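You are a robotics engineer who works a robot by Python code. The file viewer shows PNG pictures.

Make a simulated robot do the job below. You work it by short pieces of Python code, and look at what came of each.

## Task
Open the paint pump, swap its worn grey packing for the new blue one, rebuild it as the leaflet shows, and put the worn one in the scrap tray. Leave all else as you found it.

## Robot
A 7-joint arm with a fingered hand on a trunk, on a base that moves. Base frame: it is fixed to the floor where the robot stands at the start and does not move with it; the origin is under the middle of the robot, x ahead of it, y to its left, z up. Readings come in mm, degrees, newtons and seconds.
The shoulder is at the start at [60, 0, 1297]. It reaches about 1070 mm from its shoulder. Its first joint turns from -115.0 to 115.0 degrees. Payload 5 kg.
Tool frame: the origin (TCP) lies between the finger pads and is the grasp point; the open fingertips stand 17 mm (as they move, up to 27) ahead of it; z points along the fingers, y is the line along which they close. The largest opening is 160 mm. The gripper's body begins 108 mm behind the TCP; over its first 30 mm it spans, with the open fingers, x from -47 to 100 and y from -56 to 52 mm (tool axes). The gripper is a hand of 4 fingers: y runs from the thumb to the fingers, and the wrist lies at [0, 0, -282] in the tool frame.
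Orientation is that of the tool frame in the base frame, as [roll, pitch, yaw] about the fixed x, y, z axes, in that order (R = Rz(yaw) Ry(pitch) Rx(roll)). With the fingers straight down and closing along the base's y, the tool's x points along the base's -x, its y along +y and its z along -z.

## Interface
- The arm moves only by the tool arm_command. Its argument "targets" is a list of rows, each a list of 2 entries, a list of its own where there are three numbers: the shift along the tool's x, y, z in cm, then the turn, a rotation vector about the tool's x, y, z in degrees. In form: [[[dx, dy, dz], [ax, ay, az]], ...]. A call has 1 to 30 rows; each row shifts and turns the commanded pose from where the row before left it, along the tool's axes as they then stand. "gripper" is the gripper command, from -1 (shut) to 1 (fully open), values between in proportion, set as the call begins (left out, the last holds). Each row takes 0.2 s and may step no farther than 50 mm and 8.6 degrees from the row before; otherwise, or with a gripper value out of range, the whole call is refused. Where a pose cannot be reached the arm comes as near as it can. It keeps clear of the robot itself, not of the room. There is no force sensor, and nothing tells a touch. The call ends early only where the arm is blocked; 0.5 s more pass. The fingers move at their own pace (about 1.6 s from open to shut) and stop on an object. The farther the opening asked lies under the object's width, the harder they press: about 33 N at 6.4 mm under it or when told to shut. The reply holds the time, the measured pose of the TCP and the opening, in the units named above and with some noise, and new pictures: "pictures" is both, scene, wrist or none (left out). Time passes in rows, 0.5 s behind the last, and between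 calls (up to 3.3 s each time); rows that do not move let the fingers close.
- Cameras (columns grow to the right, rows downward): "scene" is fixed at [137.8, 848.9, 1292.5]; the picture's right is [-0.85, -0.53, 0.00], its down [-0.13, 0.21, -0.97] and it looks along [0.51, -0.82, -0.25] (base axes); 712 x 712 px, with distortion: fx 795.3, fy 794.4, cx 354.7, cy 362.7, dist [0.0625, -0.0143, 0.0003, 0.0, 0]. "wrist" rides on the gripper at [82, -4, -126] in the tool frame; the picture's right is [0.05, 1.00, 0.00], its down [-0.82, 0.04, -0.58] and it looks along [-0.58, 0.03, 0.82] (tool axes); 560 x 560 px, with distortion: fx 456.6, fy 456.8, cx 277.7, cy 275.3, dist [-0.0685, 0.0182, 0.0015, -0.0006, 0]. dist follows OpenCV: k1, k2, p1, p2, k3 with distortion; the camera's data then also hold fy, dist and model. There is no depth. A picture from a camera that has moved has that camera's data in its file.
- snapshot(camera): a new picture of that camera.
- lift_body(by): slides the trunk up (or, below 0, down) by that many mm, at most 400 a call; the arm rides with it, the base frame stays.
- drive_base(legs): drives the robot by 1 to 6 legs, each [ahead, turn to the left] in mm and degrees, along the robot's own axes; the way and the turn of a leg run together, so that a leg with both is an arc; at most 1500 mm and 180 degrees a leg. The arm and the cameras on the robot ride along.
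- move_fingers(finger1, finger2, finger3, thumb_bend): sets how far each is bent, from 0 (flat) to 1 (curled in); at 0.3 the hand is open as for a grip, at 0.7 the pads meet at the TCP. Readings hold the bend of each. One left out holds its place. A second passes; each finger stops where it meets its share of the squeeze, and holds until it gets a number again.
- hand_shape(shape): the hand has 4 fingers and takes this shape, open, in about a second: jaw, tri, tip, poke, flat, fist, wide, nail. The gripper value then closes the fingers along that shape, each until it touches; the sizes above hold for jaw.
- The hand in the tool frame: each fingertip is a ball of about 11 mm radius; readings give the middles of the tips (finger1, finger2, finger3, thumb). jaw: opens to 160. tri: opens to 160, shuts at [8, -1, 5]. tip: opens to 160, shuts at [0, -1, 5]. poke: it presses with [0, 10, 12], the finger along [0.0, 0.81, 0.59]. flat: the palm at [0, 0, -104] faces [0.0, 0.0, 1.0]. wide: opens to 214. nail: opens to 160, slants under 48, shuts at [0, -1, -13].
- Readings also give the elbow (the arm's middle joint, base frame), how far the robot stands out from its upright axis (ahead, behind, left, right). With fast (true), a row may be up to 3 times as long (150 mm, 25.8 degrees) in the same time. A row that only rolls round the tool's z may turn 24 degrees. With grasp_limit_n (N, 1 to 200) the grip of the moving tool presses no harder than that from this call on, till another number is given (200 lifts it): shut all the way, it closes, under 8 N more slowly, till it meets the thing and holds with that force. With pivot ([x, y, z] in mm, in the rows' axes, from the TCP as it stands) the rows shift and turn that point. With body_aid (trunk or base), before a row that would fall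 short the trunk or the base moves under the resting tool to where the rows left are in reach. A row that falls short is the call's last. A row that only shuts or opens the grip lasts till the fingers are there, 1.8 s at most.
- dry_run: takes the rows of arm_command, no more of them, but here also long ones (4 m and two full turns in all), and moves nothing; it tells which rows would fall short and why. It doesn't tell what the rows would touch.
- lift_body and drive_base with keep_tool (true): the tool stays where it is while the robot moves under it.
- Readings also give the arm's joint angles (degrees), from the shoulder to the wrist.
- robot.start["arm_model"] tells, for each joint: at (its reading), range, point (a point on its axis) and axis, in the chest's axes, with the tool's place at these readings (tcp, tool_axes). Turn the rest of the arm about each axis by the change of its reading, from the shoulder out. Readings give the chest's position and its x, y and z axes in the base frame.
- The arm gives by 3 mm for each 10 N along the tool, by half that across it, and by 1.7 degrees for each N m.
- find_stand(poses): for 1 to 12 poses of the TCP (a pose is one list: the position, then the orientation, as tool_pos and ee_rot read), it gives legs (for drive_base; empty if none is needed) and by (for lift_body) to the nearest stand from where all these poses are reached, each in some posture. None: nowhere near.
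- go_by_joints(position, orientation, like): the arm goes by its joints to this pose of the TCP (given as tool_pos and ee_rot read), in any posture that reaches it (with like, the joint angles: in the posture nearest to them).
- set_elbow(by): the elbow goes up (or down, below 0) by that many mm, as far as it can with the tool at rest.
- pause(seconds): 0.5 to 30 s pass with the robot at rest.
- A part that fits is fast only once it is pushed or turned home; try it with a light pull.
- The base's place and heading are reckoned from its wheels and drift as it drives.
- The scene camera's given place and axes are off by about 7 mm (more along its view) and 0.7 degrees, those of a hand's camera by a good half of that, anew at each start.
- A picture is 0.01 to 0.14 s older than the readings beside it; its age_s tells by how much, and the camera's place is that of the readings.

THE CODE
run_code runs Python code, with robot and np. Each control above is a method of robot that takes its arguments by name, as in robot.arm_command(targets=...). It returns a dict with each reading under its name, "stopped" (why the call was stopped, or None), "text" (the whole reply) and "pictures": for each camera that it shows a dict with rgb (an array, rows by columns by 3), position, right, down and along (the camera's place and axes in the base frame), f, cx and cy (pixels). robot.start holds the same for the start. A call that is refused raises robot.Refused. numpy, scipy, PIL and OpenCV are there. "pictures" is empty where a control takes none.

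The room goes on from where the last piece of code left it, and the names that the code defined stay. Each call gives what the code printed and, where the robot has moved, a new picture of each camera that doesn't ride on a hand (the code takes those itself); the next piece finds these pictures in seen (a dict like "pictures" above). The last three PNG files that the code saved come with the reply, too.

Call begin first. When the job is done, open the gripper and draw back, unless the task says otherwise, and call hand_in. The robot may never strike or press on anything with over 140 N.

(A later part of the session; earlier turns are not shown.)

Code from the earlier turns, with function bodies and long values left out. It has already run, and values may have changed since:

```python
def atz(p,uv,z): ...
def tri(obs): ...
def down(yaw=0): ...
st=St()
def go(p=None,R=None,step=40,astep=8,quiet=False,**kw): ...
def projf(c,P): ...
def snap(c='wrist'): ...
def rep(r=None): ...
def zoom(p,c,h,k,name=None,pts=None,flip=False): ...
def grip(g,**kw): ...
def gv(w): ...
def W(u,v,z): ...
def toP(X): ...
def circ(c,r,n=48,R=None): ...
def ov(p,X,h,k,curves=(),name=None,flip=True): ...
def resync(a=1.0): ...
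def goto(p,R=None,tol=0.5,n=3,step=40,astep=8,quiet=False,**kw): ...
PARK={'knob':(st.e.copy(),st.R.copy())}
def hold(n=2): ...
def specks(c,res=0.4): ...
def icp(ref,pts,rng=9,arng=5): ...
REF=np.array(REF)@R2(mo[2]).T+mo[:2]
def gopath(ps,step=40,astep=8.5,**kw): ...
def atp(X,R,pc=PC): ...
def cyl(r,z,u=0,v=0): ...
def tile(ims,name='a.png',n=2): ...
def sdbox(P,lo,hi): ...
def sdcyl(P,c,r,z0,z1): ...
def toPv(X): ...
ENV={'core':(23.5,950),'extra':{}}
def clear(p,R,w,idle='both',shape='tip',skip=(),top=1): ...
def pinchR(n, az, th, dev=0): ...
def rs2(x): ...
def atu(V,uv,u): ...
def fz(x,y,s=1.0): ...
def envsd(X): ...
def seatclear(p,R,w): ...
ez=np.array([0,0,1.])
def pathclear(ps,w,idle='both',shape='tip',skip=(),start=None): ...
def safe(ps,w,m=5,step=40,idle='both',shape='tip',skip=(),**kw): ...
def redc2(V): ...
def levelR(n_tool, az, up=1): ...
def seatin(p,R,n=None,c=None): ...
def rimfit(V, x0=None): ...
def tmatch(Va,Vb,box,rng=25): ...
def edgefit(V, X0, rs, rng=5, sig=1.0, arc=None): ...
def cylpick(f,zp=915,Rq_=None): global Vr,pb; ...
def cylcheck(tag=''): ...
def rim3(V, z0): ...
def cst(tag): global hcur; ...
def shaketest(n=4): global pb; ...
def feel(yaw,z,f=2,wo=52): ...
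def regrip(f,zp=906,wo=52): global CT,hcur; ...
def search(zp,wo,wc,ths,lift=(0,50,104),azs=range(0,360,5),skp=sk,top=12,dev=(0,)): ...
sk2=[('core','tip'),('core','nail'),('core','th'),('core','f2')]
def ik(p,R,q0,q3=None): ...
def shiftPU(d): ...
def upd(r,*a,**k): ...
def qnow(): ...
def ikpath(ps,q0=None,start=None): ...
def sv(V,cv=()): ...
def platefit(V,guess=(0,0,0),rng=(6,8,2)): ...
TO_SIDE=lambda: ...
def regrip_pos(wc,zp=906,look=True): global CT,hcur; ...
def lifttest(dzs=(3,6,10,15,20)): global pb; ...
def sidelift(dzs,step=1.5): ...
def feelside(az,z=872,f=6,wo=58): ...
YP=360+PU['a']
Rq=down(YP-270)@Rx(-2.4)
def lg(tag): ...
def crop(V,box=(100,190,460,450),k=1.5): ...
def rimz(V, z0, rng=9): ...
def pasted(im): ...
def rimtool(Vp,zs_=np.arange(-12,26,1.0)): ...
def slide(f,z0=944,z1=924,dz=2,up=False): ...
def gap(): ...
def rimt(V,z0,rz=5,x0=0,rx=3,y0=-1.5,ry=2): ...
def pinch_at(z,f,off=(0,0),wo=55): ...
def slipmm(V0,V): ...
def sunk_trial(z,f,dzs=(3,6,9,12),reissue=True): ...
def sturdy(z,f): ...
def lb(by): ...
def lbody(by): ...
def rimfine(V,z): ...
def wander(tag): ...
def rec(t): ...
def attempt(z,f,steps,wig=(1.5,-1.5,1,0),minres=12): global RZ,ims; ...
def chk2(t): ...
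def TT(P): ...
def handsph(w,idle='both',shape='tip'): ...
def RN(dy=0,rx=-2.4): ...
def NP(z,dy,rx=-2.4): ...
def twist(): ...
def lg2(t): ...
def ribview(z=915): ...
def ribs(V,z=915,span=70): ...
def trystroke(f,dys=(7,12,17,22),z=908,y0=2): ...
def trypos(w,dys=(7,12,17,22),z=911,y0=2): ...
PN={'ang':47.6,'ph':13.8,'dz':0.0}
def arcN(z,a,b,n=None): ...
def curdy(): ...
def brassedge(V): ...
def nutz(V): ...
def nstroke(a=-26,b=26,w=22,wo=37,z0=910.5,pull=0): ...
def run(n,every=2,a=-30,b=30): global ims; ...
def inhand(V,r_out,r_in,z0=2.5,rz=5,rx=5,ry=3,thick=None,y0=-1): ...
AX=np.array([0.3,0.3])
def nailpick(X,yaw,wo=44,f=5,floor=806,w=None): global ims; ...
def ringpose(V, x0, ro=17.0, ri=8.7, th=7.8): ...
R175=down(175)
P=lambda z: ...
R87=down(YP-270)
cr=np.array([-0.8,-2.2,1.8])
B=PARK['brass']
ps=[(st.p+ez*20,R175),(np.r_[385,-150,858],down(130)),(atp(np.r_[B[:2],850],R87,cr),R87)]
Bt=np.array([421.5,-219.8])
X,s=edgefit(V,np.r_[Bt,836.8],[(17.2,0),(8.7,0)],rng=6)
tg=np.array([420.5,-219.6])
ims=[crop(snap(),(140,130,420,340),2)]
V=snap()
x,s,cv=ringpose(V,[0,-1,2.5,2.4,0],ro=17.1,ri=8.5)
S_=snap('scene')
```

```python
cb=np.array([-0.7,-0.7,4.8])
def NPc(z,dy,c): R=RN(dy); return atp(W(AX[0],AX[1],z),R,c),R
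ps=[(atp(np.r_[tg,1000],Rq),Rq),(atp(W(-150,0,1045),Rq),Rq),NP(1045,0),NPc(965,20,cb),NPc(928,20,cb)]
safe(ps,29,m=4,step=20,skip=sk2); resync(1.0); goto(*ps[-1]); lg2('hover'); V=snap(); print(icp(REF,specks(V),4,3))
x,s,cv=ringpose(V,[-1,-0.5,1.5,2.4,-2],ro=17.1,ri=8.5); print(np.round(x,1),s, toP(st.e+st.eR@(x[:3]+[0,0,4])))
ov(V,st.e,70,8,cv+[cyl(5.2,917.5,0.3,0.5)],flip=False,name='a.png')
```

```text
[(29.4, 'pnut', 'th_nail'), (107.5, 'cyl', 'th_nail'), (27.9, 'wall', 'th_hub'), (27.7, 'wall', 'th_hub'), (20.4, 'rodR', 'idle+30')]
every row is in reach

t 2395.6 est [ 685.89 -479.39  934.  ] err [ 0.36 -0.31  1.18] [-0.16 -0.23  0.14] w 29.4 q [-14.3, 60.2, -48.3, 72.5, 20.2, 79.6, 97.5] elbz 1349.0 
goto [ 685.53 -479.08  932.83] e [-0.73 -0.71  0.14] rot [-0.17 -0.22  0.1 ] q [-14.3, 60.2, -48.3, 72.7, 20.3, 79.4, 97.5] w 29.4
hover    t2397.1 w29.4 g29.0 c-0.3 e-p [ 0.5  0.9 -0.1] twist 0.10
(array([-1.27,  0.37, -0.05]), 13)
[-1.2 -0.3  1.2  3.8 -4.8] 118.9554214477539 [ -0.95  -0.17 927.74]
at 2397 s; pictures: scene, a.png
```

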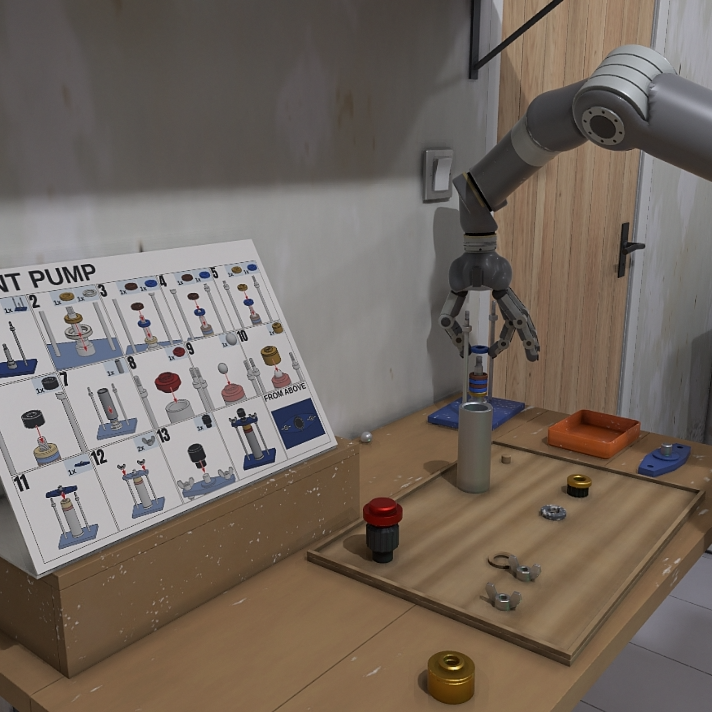

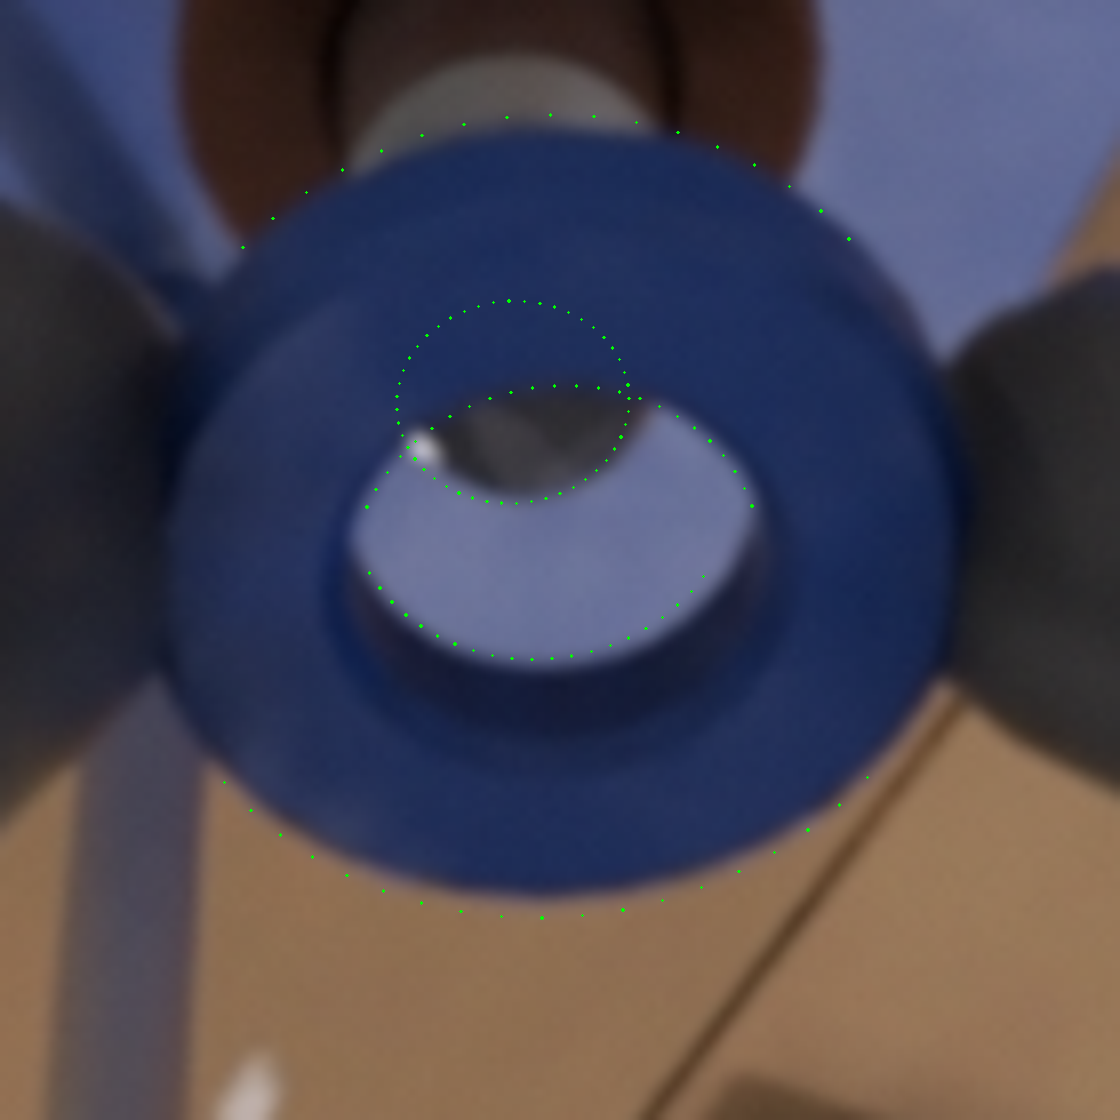

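```python
cb=np.array([-0.7,-0.4,4.8]); ims=[]
go(*NPc(914.5,20,cb),step=4,quiet=True); goto(*NPc(914.5,20,cb),quiet=True,n=2); lg2('914'); V=snap(); ims.append(ov(V,st.e,70,4,[],flip=False))
gopath([NPc(911,10,cb),NPc(909,0,cb)]); goto(*NPc(909,0,cb),quiet=True,n=2); lg2('909'); ims.append(ov(snap(),st.e,70,4,[],flip=False))
for z in (905,902,899,896,893,891,889.5,888):
    go(*NPc(z,0,cb),quiet=True); lg2('z%.1f'%z)
    if z==899: ims.append(ov(snap(),st.e,70,4,[],flip=False))
    if (st.e-st.p)[2]>2.0: break
print(st.e); ims.append(ov(snap(),st.e,70,4,[],flip=False)); tile(ims,'a.png',2)
S_=snap('scene'); zoom(S_,projf(S_,W(0,0,890)[None])[0],35,14,name='b.png')
```

```text
914      t2399.7 w29.4 g29.0 c-0.3 e-p [0.1 0.  0.5] twist 0.12
909      t2401.5 w29.4 g29.0 c-0.3 e-p [-0.5 -0.1  0. ] twist 0.55
z905.0   t2402.1 w29.4 g29.0 c-0.3 e-p [-0.3 -0.3  1.2] twist 0.09
z902.0   t2402.7 w29.4 g29.0 c-0.3 e-p [-0.1  1.1  1.1] twist 0.04
z899.0   t2403.4 w29.5 g28.3 c-0.7 e-p [-0.6  0.6  0.3] twist 0.03
z896.0   t2404.0 w29.3 g28.3 c-0.7 e-p [-0.3  0.5  2.7] twist 0.08
z893.0   t2404.4 w29.5 g28.3 c-0.7 e-p [0.1 0.3 0.6] twist -0.06
z891.0   t2405.0 w28.5 g28.3 c-0.7 e-p [ 0.1 -0.4  0.5] twist 0.02
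z889.5   t2405.7 w28.1 g28.5 c-0.6 e-p [-0.1 -0.5  1.3] twist 0.09
z888.0   t2406.4 w28.7 g28.5 c-0.6 e-p [ 0.3 -0.3  0.5] twist -0.02
[ 685.78 -479.29  892.29]
at 2406 s; pictures: scene, a.png, b.png
```

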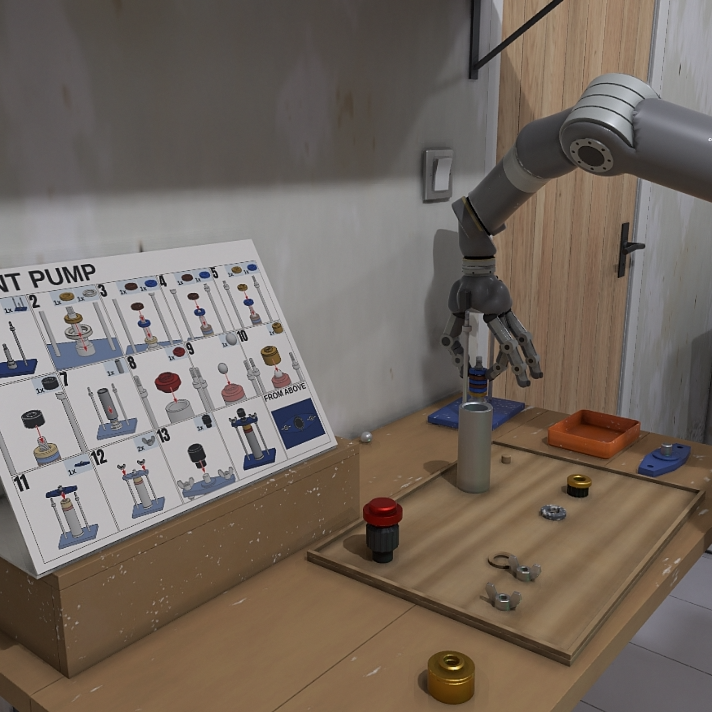

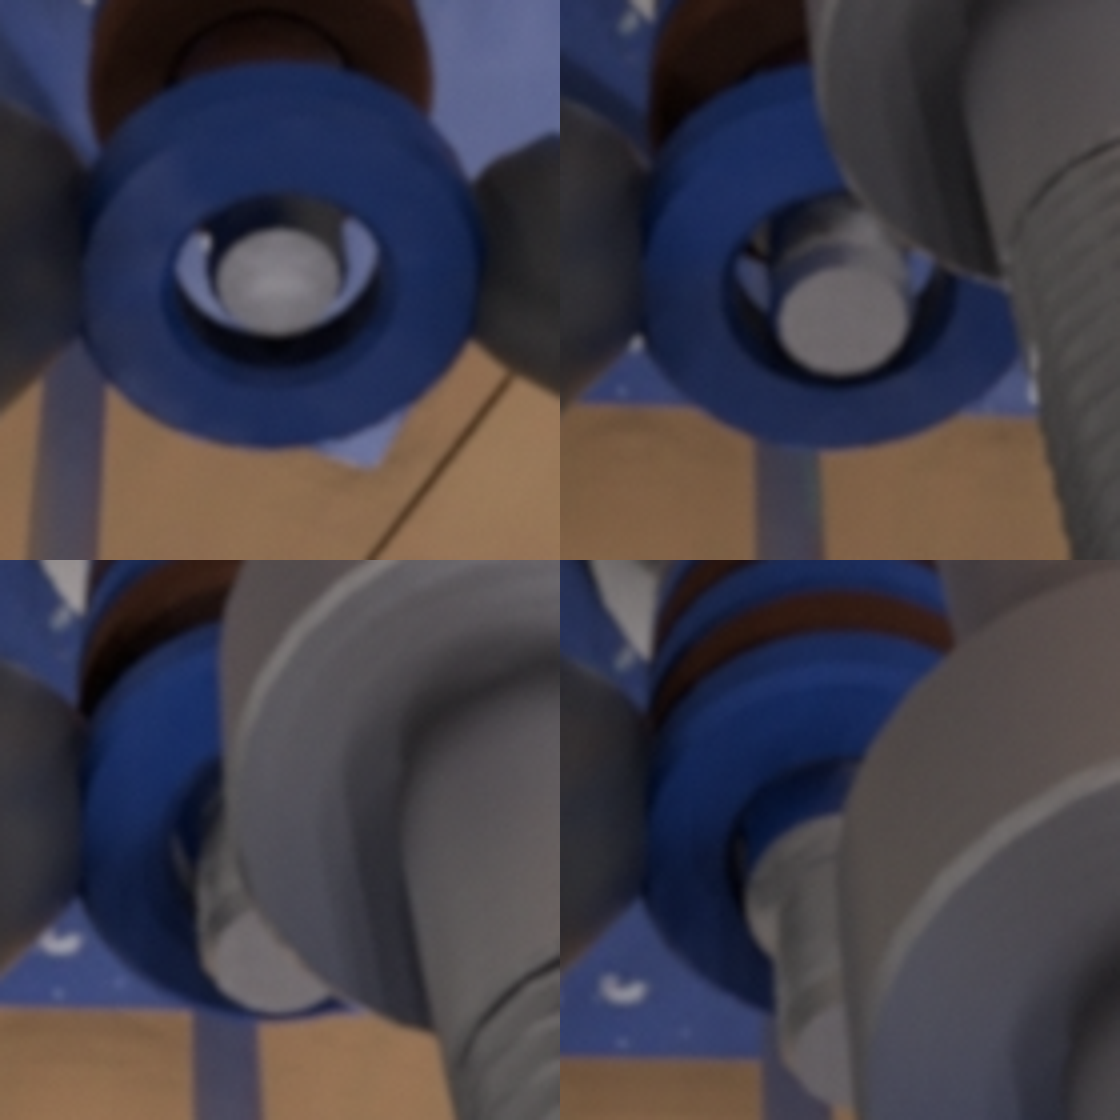

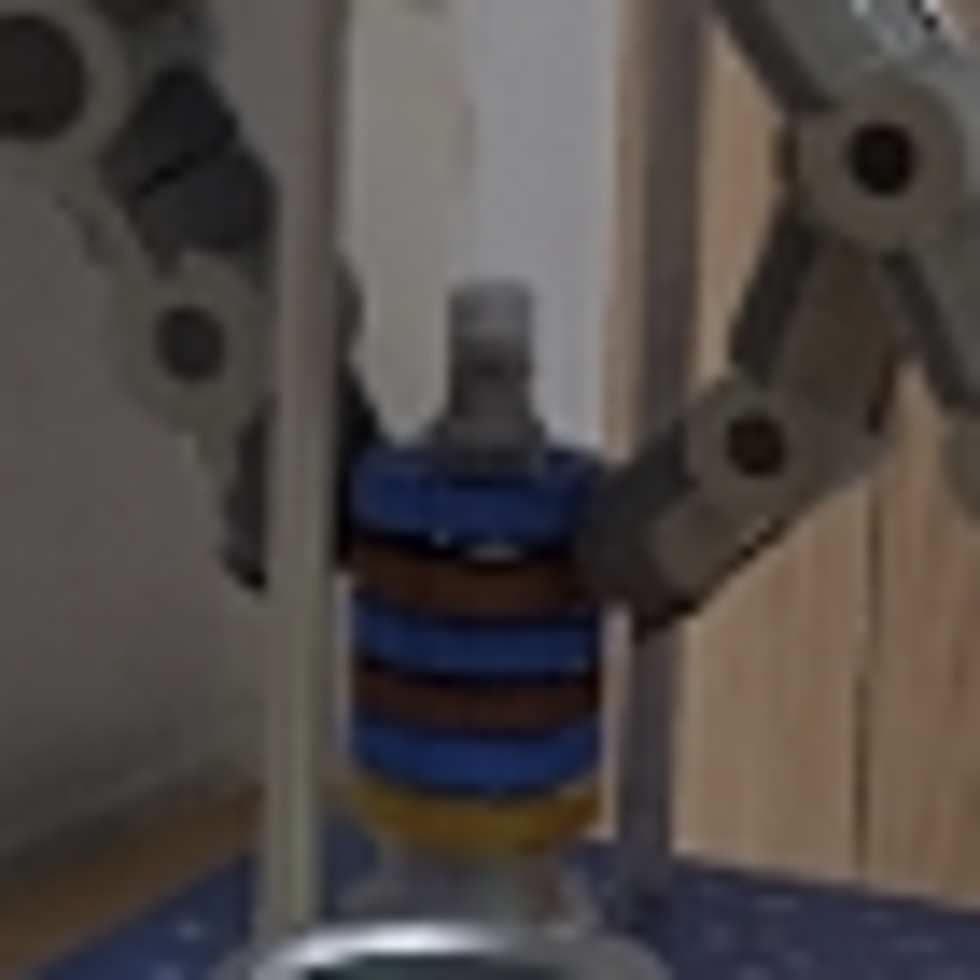

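```python
grip(gv(44)); go(*NP(920,0),step=10,quiet=True); go(*NP(920,20),quiet=True); V=snap()
a=ov(V,W(0,0,893),65,5,[cyl(17.1,891.5,0.1,0.4)],flip=False)
S_=snap('scene'); b=zoom(S_,projf(S_,W(0,0,885)[None])[0],32,10)
ps=[NP(960,20),NP(1045,0),(atp(W(-150,0,1045),Rq),Rq),(atp(np.r_[tg,1000],Rq),Rq),(atp(np.r_[tg,858],Rq),Rq)]
safe(ps,44,m=4,step=30,skip=sk2); resync(1.0); goto(*ps[-1]); V=snap()
X,s=edgefit(V,np.r_[tg,829],[(16.6,0),(9,0)],rng=6); print(X,s); PARK['brass']=X.copy()
c=ov(V,X,65,5,[circ(X,16.6),circ(X,9)],flip=False); tile([a,b,c],'a.png',2)
```

```text
[(17.4, 'rodR', 'idle+30'), (23.9, 'wall', 'th_hub'), (24.0, 'wall', 'th_hub'), (101.6, 'cyl', 'th_nail'), (20.5, 'pnut', 'th_tip')]
every row is in reach

t 2415.8 est [ 418.48 -220.02  860.91] err [-1.02 -0.47 -1.94] [-0.14  0.08  0.11] w 43.3 q [-62.0, 43.7, -54.8, 134.0, 51.6, 46.0, 121.4] elbz 1446.2 
goto [ 419.5  -219.55  862.85] e [ 0.41 -0.35 -0.25] rot [-0.11 -0.06  0.13] q [-62.2, 43.5, -55.1, 133.9, 51.3, 46.1, 121.6] w 43.3
[ 419.5 -220.8  829. ] 14.918467
at 2418 s; pictures: scene, a.png
```

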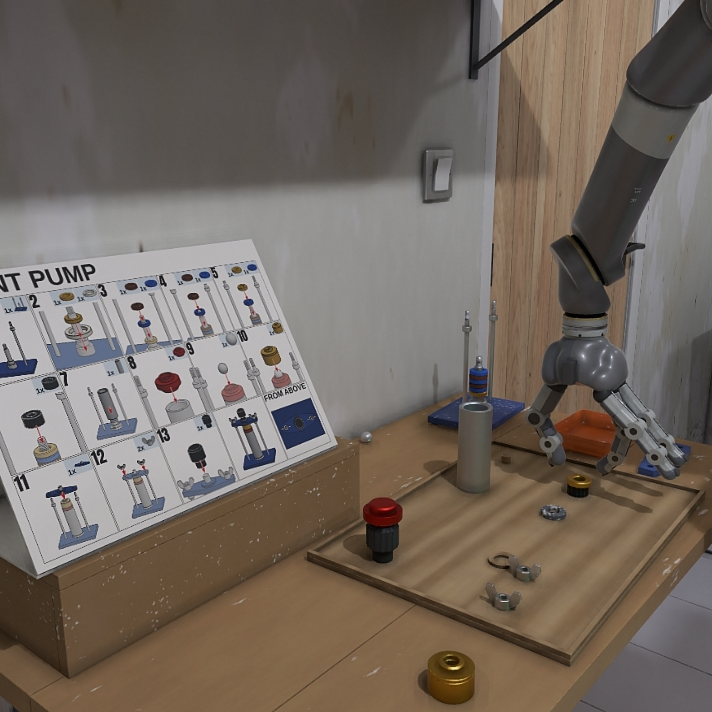

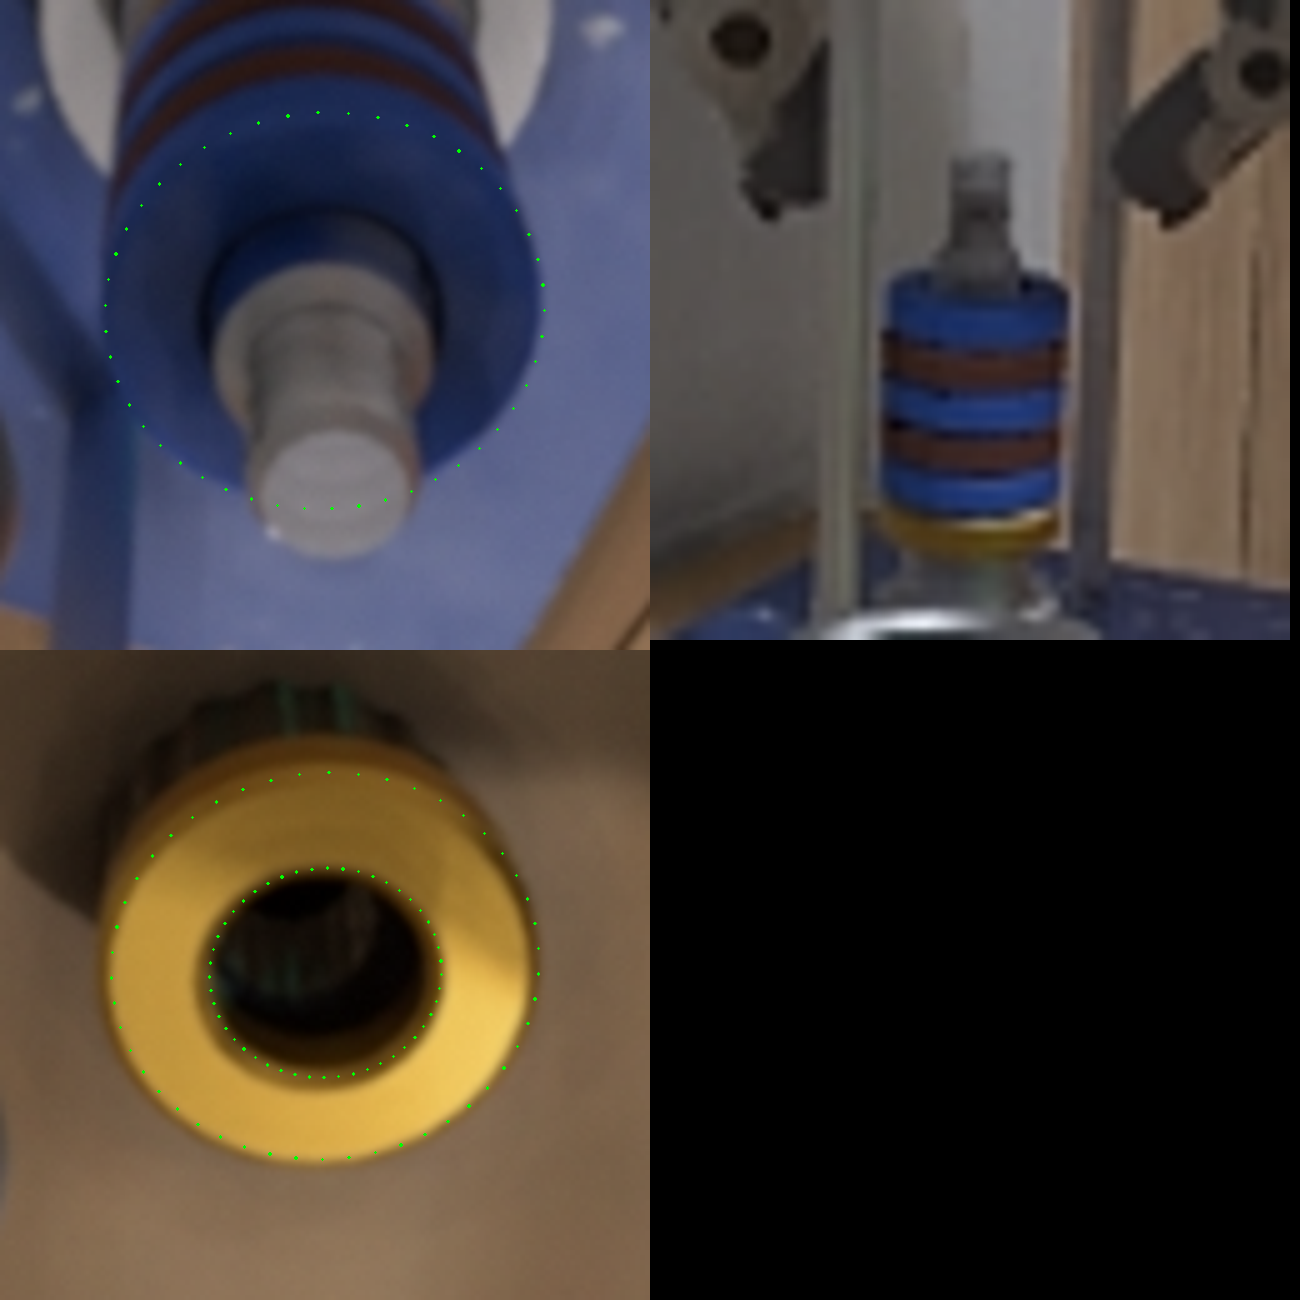

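```python
tg=np.array([419.9,-220.4]); goto(atp(np.r_[tg,826.5],Rq),Rq); lg2('open')
grip(gv(27.5),grasp_limit_n=200); lg2('pinch'); ims=[crop(snap(),(140,130,420,340),2)]
go(st.p+ez*8,Rq,step=4,quiet=True); lg2('up'); go(st.p+ez*30,Rq,step=10,quiet=True); lg2('up')
V=snap(); x,s,cv=ringpose(V,[0,-0.7,2,2.4,0],ro=16.9,ri=8.5,th=7.3); print(np.round(x,1),s); ims.append(ov(V,st.e,70,4,cv,flip=False))
assert gap()>25 and abs(x[2]-2)<4
cb=np.array([np.clip(x[0]+0.5,-1.5,1.5),x[1],4.8])
ps=[(atp(np.r_[tg,1000],Rq),Rq),(atp(W(-150,0,1045),Rq),Rq),NP(1045,0),NPc(965,20,cb),NPc(928,20,cb)]
safe(ps,29,m=4,step=20,skip=sk2); resync(1.0); goto(*ps[-1]); lg2('hover'); V=snap()
x,s,cv=ringpose(V,x,ro=16.9,ri=8.5,th=7.3); print(np.round(x,1),s, toP(st.e+st.eR@(x[:3]+[0,0,4])))
ims.append(ov(V,st.e,70,4,cv+[cyl(5.2,917.5,0.3,0.5)],flip=False)); tile(ims,'a.png',2)
```

```text
goto [ 418.9  -220.35  831.35] e [ 0.73 -0.46 -0.53] rot [-0.09 -0.06  0.12] q [-58.3, 47.0, -50.0, 133.3, 58.4, 43.3, 117.4] w 43.3
open     t2419.7 w43.3 g44.8 c-0.5 e-p [ 0.4 -0.8  0.5] twist 0.12
pinch    t2421.0 w30.0 g28.1 c-0.6 e-p [-0.3 -0.6  0.9] twist 0.05
up       t2421.9 w28.9 g28.1 c-0.6 e-p [ 0.5 -0.8  0.5] twist 0.02
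trunk z 1178.5 -> 1179.9
up       t2423.0 w28.8 g28.1 c-0.6 e-p [ 0.9 -0.6  0.1] twist 0.09
[-0.2 -0.2  0.1  2.3 -0.7] 120.0
[(22.0, 'pnut', 'th_nail'), (108.3, 'cyl', 'th_nail'), (27.9, 'wall', 'th_hub'), (27.7, 'wall', 'th_hub'), (20.7, 'rodR', 'idle+30')]
every row is in reach

t 2431.4 est [ 687.45 -477.16  932.95] err [1.79 0.8  0.15] [-0.31 -0.02  0.48] w 28.5 q [-14.3, 60.4, -47.8, 72.1, 19.7, 79.4, 98.0] elbz 1348.1 
goto [ 685.66 -477.97  932.81] e [ 0.87 -0.2   0.07] rot [-0.35 -0.06  0.4 ] q [-14.3, 60.3, -47.8, 72.4, 19.8, 79.1, 98.0] w 28.6
hover    t2434.1 w28.6 g28.9 c-0.2 e-p [ 0.5 -0.8 -0.1] twist 0.40
[-2.   0.2  5.7  0.1 -6.4] 118.89849853515625 [ -0.18   2.   923.22]
at 2434 s; pictures: scene, a.png
```

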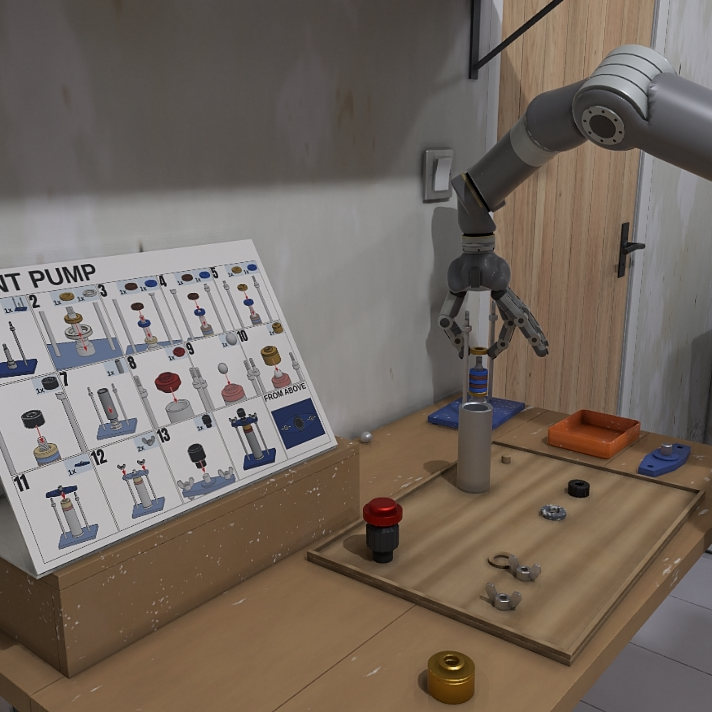

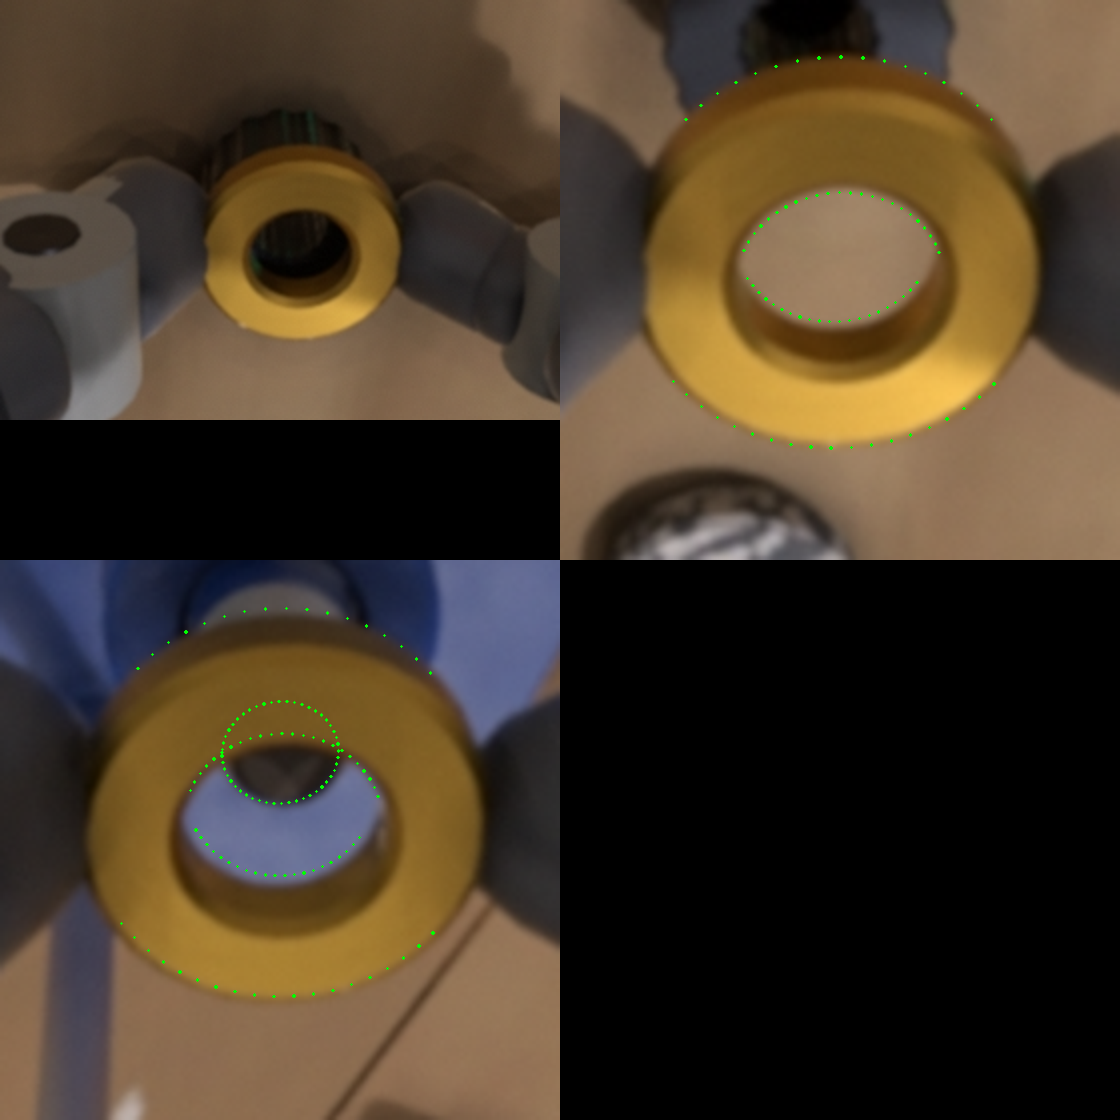

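```python
cb=np.array([-0.4,-0.3,4.8]); ims=[]
go(*NPc(914.5,20,cb),step=4,quiet=True); goto(*NPc(914.5,20,cb),quiet=True,n=2); lg2('914'); V=snap(); ims.append(ov(V,st.e,70,4,[],flip=False))
gopath([NPc(911,14,cb),NPc(909,10,cb)]); goto(*NPc(909,10,cb),quiet=True,n=2); lg2('909'); ims.append(ov(snap(),st.e,70,4,[],flip=False))
for z in (905,902,899,897,895.5,894):
    go(*NPc(z,10,cb),quiet=True); lg2('z%.1f'%z)
    if (st.e-st.p)[2]>1.5: break
print(st.e); ims.append(ov(snap(),st.e,70,4,[],flip=False))
S_=snap('scene'); ims.append(zoom(S_,projf(S_,W(0,0,890)[None])[0],28,10)); tile(ims,'a.png',2)
```

```text
914      t2437.1 w28.0 g29.0 c-0.1 e-p [-0.3  0.1  0.1] twist 0.39
909      t2438.2 w28.0 g29.0 c-0.1 e-p [ 0.2 -0.1  0.4] twist 0.17
z905.0   t2438.8 w28.0 g29.0 c-0.1 e-p [ 0.1 -0.4  1. ] twist 0.23
z902.0   t2439.3 w28.6 g29.7 c0.2 e-p [ 0.3 -1.2  0.3] twist 0.26
z899.0   t2439.8 w28.2 g29.7 c0.2 e-p [ 1.4 -0.7 -1.3] twist 0.25
z897.0   t2440.4 w27.6 g27.4 c-0.6 e-p [ 1.  -0.4  0. ] twist 0.28
z895.5   t2441.1 w26.7 g28.2 c-0.2 e-p [-0.2 -1.4 -0.5] twist 0.35
z894.0   t2441.8 w28.6 g27.9 c-0.1 e-p [ 0.8 -0.8 -1.8] twist 0.26
[ 686.76 -479.35  900.57]
at 2442 s; pictures: scene, a.png
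```

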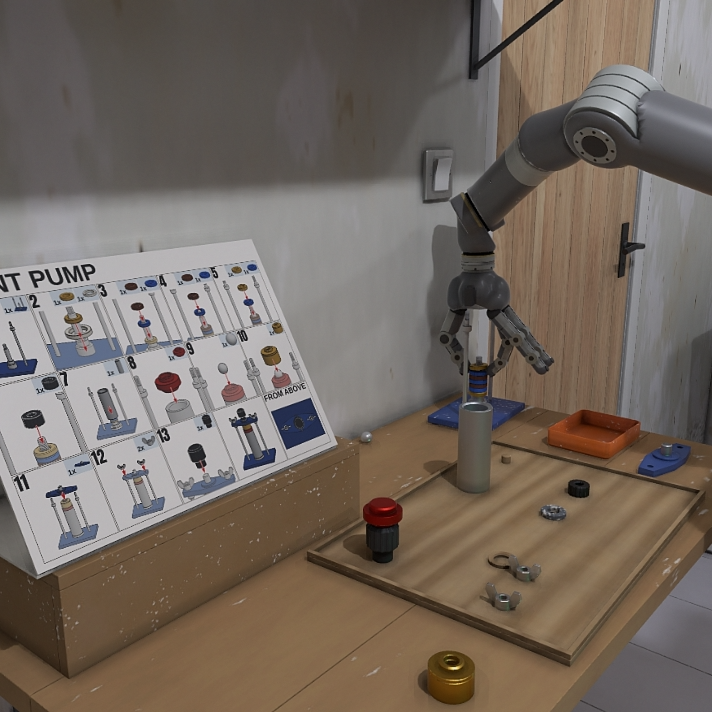

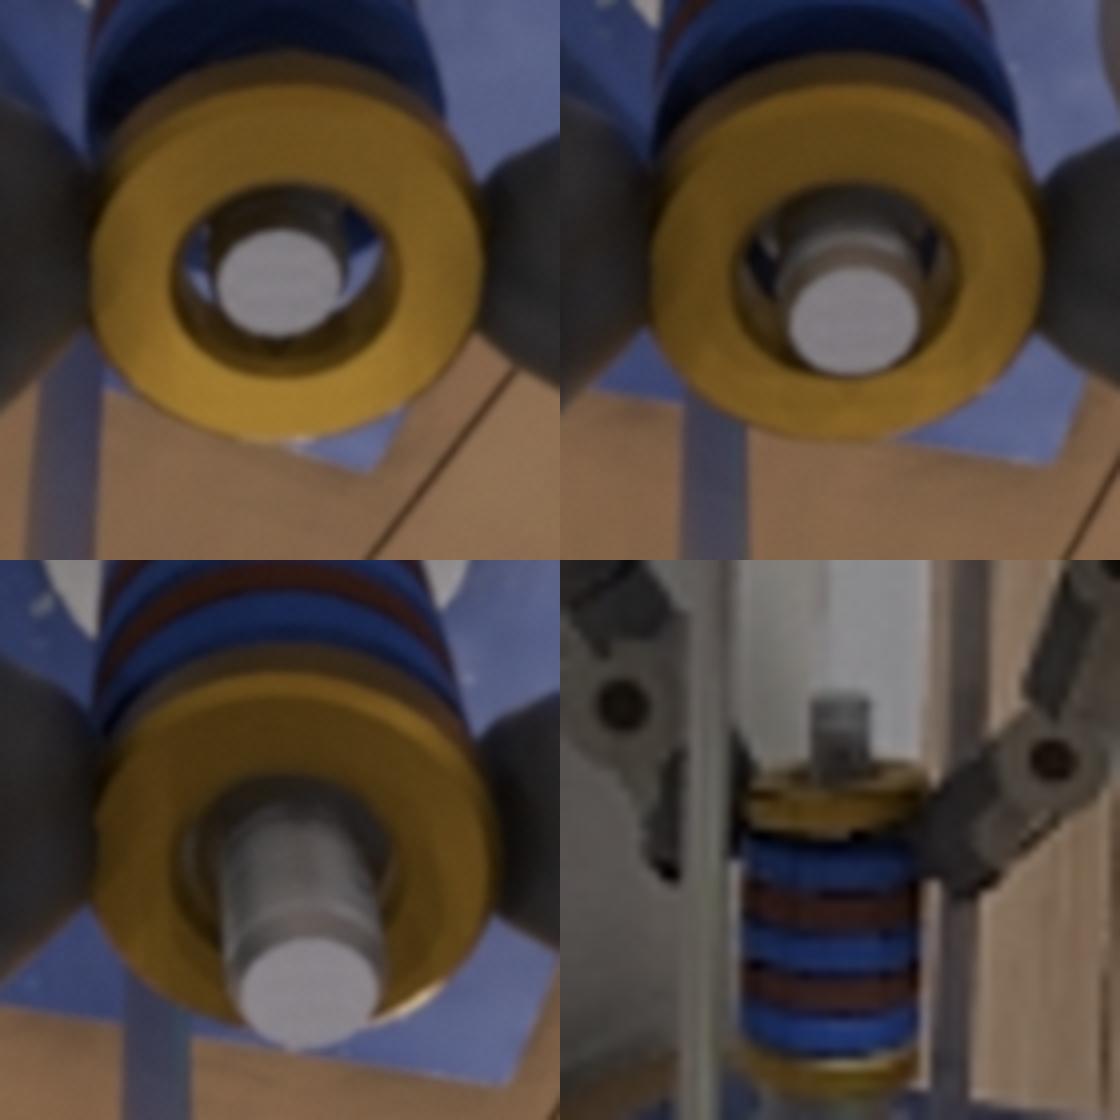

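```python
import inspect
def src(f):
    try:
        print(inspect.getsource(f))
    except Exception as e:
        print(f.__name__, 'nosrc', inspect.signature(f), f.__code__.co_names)
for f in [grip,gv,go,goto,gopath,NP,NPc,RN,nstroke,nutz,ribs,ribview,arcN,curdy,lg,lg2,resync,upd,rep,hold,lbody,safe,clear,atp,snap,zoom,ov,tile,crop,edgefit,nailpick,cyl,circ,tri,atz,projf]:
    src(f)
print(PN, PARK.keys(), ENV.keys(), ENV['extra'].keys())
```

```text
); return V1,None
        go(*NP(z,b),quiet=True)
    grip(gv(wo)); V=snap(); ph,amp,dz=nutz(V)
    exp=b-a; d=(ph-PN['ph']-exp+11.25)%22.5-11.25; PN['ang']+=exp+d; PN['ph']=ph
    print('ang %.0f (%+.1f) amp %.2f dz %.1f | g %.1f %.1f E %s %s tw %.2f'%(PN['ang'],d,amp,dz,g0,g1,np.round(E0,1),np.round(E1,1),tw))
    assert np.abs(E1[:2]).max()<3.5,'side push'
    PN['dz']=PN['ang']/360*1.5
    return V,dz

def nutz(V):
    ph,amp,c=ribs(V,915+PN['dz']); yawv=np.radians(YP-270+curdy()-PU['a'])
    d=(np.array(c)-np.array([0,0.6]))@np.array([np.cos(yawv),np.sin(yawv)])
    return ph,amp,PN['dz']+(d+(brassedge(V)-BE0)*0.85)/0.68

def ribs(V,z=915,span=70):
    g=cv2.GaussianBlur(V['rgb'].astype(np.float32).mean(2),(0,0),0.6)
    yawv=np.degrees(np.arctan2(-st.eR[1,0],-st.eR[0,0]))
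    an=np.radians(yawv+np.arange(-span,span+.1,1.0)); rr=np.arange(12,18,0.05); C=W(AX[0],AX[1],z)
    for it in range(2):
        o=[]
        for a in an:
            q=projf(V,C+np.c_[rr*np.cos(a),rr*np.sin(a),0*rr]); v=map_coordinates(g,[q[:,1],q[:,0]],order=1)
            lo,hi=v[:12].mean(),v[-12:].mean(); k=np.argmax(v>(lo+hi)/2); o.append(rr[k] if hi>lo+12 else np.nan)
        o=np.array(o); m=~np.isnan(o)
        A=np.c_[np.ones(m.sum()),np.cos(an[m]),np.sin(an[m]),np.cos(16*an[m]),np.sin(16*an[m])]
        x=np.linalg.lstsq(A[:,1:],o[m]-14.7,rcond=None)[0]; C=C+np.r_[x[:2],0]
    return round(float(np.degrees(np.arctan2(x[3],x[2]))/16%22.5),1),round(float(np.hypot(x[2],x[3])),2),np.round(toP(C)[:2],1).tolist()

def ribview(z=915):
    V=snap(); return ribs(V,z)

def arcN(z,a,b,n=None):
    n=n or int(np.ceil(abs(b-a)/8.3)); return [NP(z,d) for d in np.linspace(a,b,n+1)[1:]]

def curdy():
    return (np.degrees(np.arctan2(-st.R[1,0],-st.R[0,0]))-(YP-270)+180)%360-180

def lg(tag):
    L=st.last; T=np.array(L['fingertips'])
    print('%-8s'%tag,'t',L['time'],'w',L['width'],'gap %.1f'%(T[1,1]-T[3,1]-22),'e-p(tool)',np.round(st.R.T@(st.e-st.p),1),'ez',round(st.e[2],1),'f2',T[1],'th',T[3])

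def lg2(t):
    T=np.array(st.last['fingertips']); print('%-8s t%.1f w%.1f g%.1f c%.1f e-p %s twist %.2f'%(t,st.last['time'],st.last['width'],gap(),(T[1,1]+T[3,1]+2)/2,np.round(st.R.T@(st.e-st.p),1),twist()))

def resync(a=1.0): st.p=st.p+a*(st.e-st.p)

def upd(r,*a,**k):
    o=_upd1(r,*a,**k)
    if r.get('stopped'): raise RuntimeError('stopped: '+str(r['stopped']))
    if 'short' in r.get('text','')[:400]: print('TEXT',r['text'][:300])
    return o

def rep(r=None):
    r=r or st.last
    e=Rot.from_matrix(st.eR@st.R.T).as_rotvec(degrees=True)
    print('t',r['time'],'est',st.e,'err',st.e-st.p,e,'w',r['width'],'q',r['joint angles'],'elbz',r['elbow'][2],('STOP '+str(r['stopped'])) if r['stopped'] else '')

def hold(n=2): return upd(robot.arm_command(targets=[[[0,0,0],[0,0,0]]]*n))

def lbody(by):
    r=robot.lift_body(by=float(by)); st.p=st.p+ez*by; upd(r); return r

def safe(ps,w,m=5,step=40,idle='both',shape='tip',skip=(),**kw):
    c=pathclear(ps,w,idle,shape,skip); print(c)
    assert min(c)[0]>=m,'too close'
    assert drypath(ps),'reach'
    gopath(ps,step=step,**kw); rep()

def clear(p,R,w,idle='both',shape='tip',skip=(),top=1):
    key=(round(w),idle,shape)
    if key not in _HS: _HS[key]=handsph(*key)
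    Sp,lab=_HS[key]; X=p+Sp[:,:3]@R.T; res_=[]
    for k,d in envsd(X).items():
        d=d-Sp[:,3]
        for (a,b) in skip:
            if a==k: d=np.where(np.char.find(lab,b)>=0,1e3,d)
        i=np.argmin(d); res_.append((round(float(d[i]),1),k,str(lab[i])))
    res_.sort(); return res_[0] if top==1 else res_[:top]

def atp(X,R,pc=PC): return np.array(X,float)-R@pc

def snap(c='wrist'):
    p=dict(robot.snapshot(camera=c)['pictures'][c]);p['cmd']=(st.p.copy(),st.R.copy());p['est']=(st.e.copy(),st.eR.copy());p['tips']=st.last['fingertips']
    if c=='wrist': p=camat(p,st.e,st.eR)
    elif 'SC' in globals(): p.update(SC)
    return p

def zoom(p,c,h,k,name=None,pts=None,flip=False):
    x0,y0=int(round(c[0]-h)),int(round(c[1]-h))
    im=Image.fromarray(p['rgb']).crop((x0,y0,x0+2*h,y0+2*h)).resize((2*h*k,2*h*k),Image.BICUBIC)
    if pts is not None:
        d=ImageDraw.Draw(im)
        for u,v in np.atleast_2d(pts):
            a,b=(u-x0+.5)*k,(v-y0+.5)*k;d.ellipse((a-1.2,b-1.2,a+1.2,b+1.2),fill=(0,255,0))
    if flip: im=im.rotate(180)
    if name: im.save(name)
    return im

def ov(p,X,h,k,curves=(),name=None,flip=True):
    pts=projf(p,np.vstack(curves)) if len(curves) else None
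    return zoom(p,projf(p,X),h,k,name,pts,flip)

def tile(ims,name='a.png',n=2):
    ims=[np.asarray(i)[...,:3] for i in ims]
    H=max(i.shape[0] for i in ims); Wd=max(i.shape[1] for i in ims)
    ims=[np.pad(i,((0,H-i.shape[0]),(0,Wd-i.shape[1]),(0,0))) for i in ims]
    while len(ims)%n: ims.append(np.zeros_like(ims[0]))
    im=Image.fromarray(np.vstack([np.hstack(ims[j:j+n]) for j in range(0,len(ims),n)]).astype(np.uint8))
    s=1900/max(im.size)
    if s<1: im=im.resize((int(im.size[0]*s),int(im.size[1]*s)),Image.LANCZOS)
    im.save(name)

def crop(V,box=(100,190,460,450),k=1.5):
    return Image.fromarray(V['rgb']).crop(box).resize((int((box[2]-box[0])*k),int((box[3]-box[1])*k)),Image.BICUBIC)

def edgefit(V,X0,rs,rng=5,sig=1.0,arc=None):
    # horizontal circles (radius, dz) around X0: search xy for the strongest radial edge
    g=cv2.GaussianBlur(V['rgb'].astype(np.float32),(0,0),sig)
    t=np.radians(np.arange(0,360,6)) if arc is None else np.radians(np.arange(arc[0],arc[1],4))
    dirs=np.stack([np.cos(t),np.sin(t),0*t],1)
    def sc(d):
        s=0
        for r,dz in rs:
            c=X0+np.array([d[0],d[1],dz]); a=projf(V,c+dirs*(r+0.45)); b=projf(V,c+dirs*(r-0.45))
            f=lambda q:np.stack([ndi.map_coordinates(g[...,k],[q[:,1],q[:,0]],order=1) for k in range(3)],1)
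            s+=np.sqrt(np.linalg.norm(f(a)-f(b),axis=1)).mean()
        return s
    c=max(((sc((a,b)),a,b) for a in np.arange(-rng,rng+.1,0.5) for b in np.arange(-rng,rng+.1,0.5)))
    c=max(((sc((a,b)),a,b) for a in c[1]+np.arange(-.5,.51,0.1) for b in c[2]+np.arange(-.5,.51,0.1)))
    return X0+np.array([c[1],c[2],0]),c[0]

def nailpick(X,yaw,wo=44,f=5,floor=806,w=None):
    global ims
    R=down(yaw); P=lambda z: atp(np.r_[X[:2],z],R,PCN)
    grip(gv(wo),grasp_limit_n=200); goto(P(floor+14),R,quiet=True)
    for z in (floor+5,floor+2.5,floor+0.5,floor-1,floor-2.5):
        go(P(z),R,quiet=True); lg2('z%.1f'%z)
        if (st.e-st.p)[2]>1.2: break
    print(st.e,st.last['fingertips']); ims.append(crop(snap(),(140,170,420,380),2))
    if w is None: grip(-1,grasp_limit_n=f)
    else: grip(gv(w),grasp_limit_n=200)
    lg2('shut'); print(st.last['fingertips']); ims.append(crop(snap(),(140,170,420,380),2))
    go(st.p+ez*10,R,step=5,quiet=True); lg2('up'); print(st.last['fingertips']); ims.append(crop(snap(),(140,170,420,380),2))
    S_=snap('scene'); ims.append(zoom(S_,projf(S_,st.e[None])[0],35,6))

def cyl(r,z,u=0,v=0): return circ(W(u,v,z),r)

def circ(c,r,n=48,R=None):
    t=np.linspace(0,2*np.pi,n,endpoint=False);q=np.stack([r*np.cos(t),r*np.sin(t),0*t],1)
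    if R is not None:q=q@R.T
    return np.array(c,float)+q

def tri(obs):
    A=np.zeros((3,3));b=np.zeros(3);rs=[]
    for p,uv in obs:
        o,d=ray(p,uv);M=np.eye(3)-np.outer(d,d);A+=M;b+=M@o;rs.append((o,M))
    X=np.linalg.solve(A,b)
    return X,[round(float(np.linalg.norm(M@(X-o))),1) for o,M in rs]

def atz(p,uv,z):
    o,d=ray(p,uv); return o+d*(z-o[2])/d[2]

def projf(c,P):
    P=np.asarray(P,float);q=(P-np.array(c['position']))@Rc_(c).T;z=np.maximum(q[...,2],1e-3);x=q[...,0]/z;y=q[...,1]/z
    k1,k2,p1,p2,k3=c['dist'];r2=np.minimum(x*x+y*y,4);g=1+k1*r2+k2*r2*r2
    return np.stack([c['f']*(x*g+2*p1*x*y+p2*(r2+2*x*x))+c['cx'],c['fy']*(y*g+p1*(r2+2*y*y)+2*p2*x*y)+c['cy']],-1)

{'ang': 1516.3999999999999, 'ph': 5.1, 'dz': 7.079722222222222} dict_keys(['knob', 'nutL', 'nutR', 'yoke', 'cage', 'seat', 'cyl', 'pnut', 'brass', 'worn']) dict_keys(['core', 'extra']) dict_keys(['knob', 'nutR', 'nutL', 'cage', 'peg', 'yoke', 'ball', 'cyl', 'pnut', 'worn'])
at 2442 s; pictures: none, as the robot has not moved
```

```python
grip(gv(44),grasp_limit_n=200); lg2('open')
ims=[]
V=snap(); ims.append(crop(V,(140,170,420,400),2))
go(*NP(922,10),step=12,quiet=True); goto(*NP(922,20),quiet=True); rep()
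V=snap(); ims.append(ov(V,W(AX[0],AX[1],900),70,4,[cyl(17.5,899.5,*AX),cyl(17.5,891.5,*AX),cyl(6.5,917.5,*AX)]))
ims.append(ov(V,W(AX[0],AX[1],900),70,4))
S_=snap('scene'); ims.append(zoom(S_,projf(S_,W(0,0,890)[None])[0],28,10))
tile(ims,'a.png',2)
```

```text
open     t2443.3 w44.1 g43.4 c0.1 e-p [ 0.6 -0.8 -0.9] twist 0.26
t 2446.4 est [ 684.78 -477.95  926.94] err [-0.07  0.62  0.1 ] [-0.1   0.06  0.07] w 44.1 q [-14.0, 60.5, -47.3, 72.7, 20.1, 78.6, 98.3] elbz 1346.5
at 2446 s; pictures: scene, a.png
```

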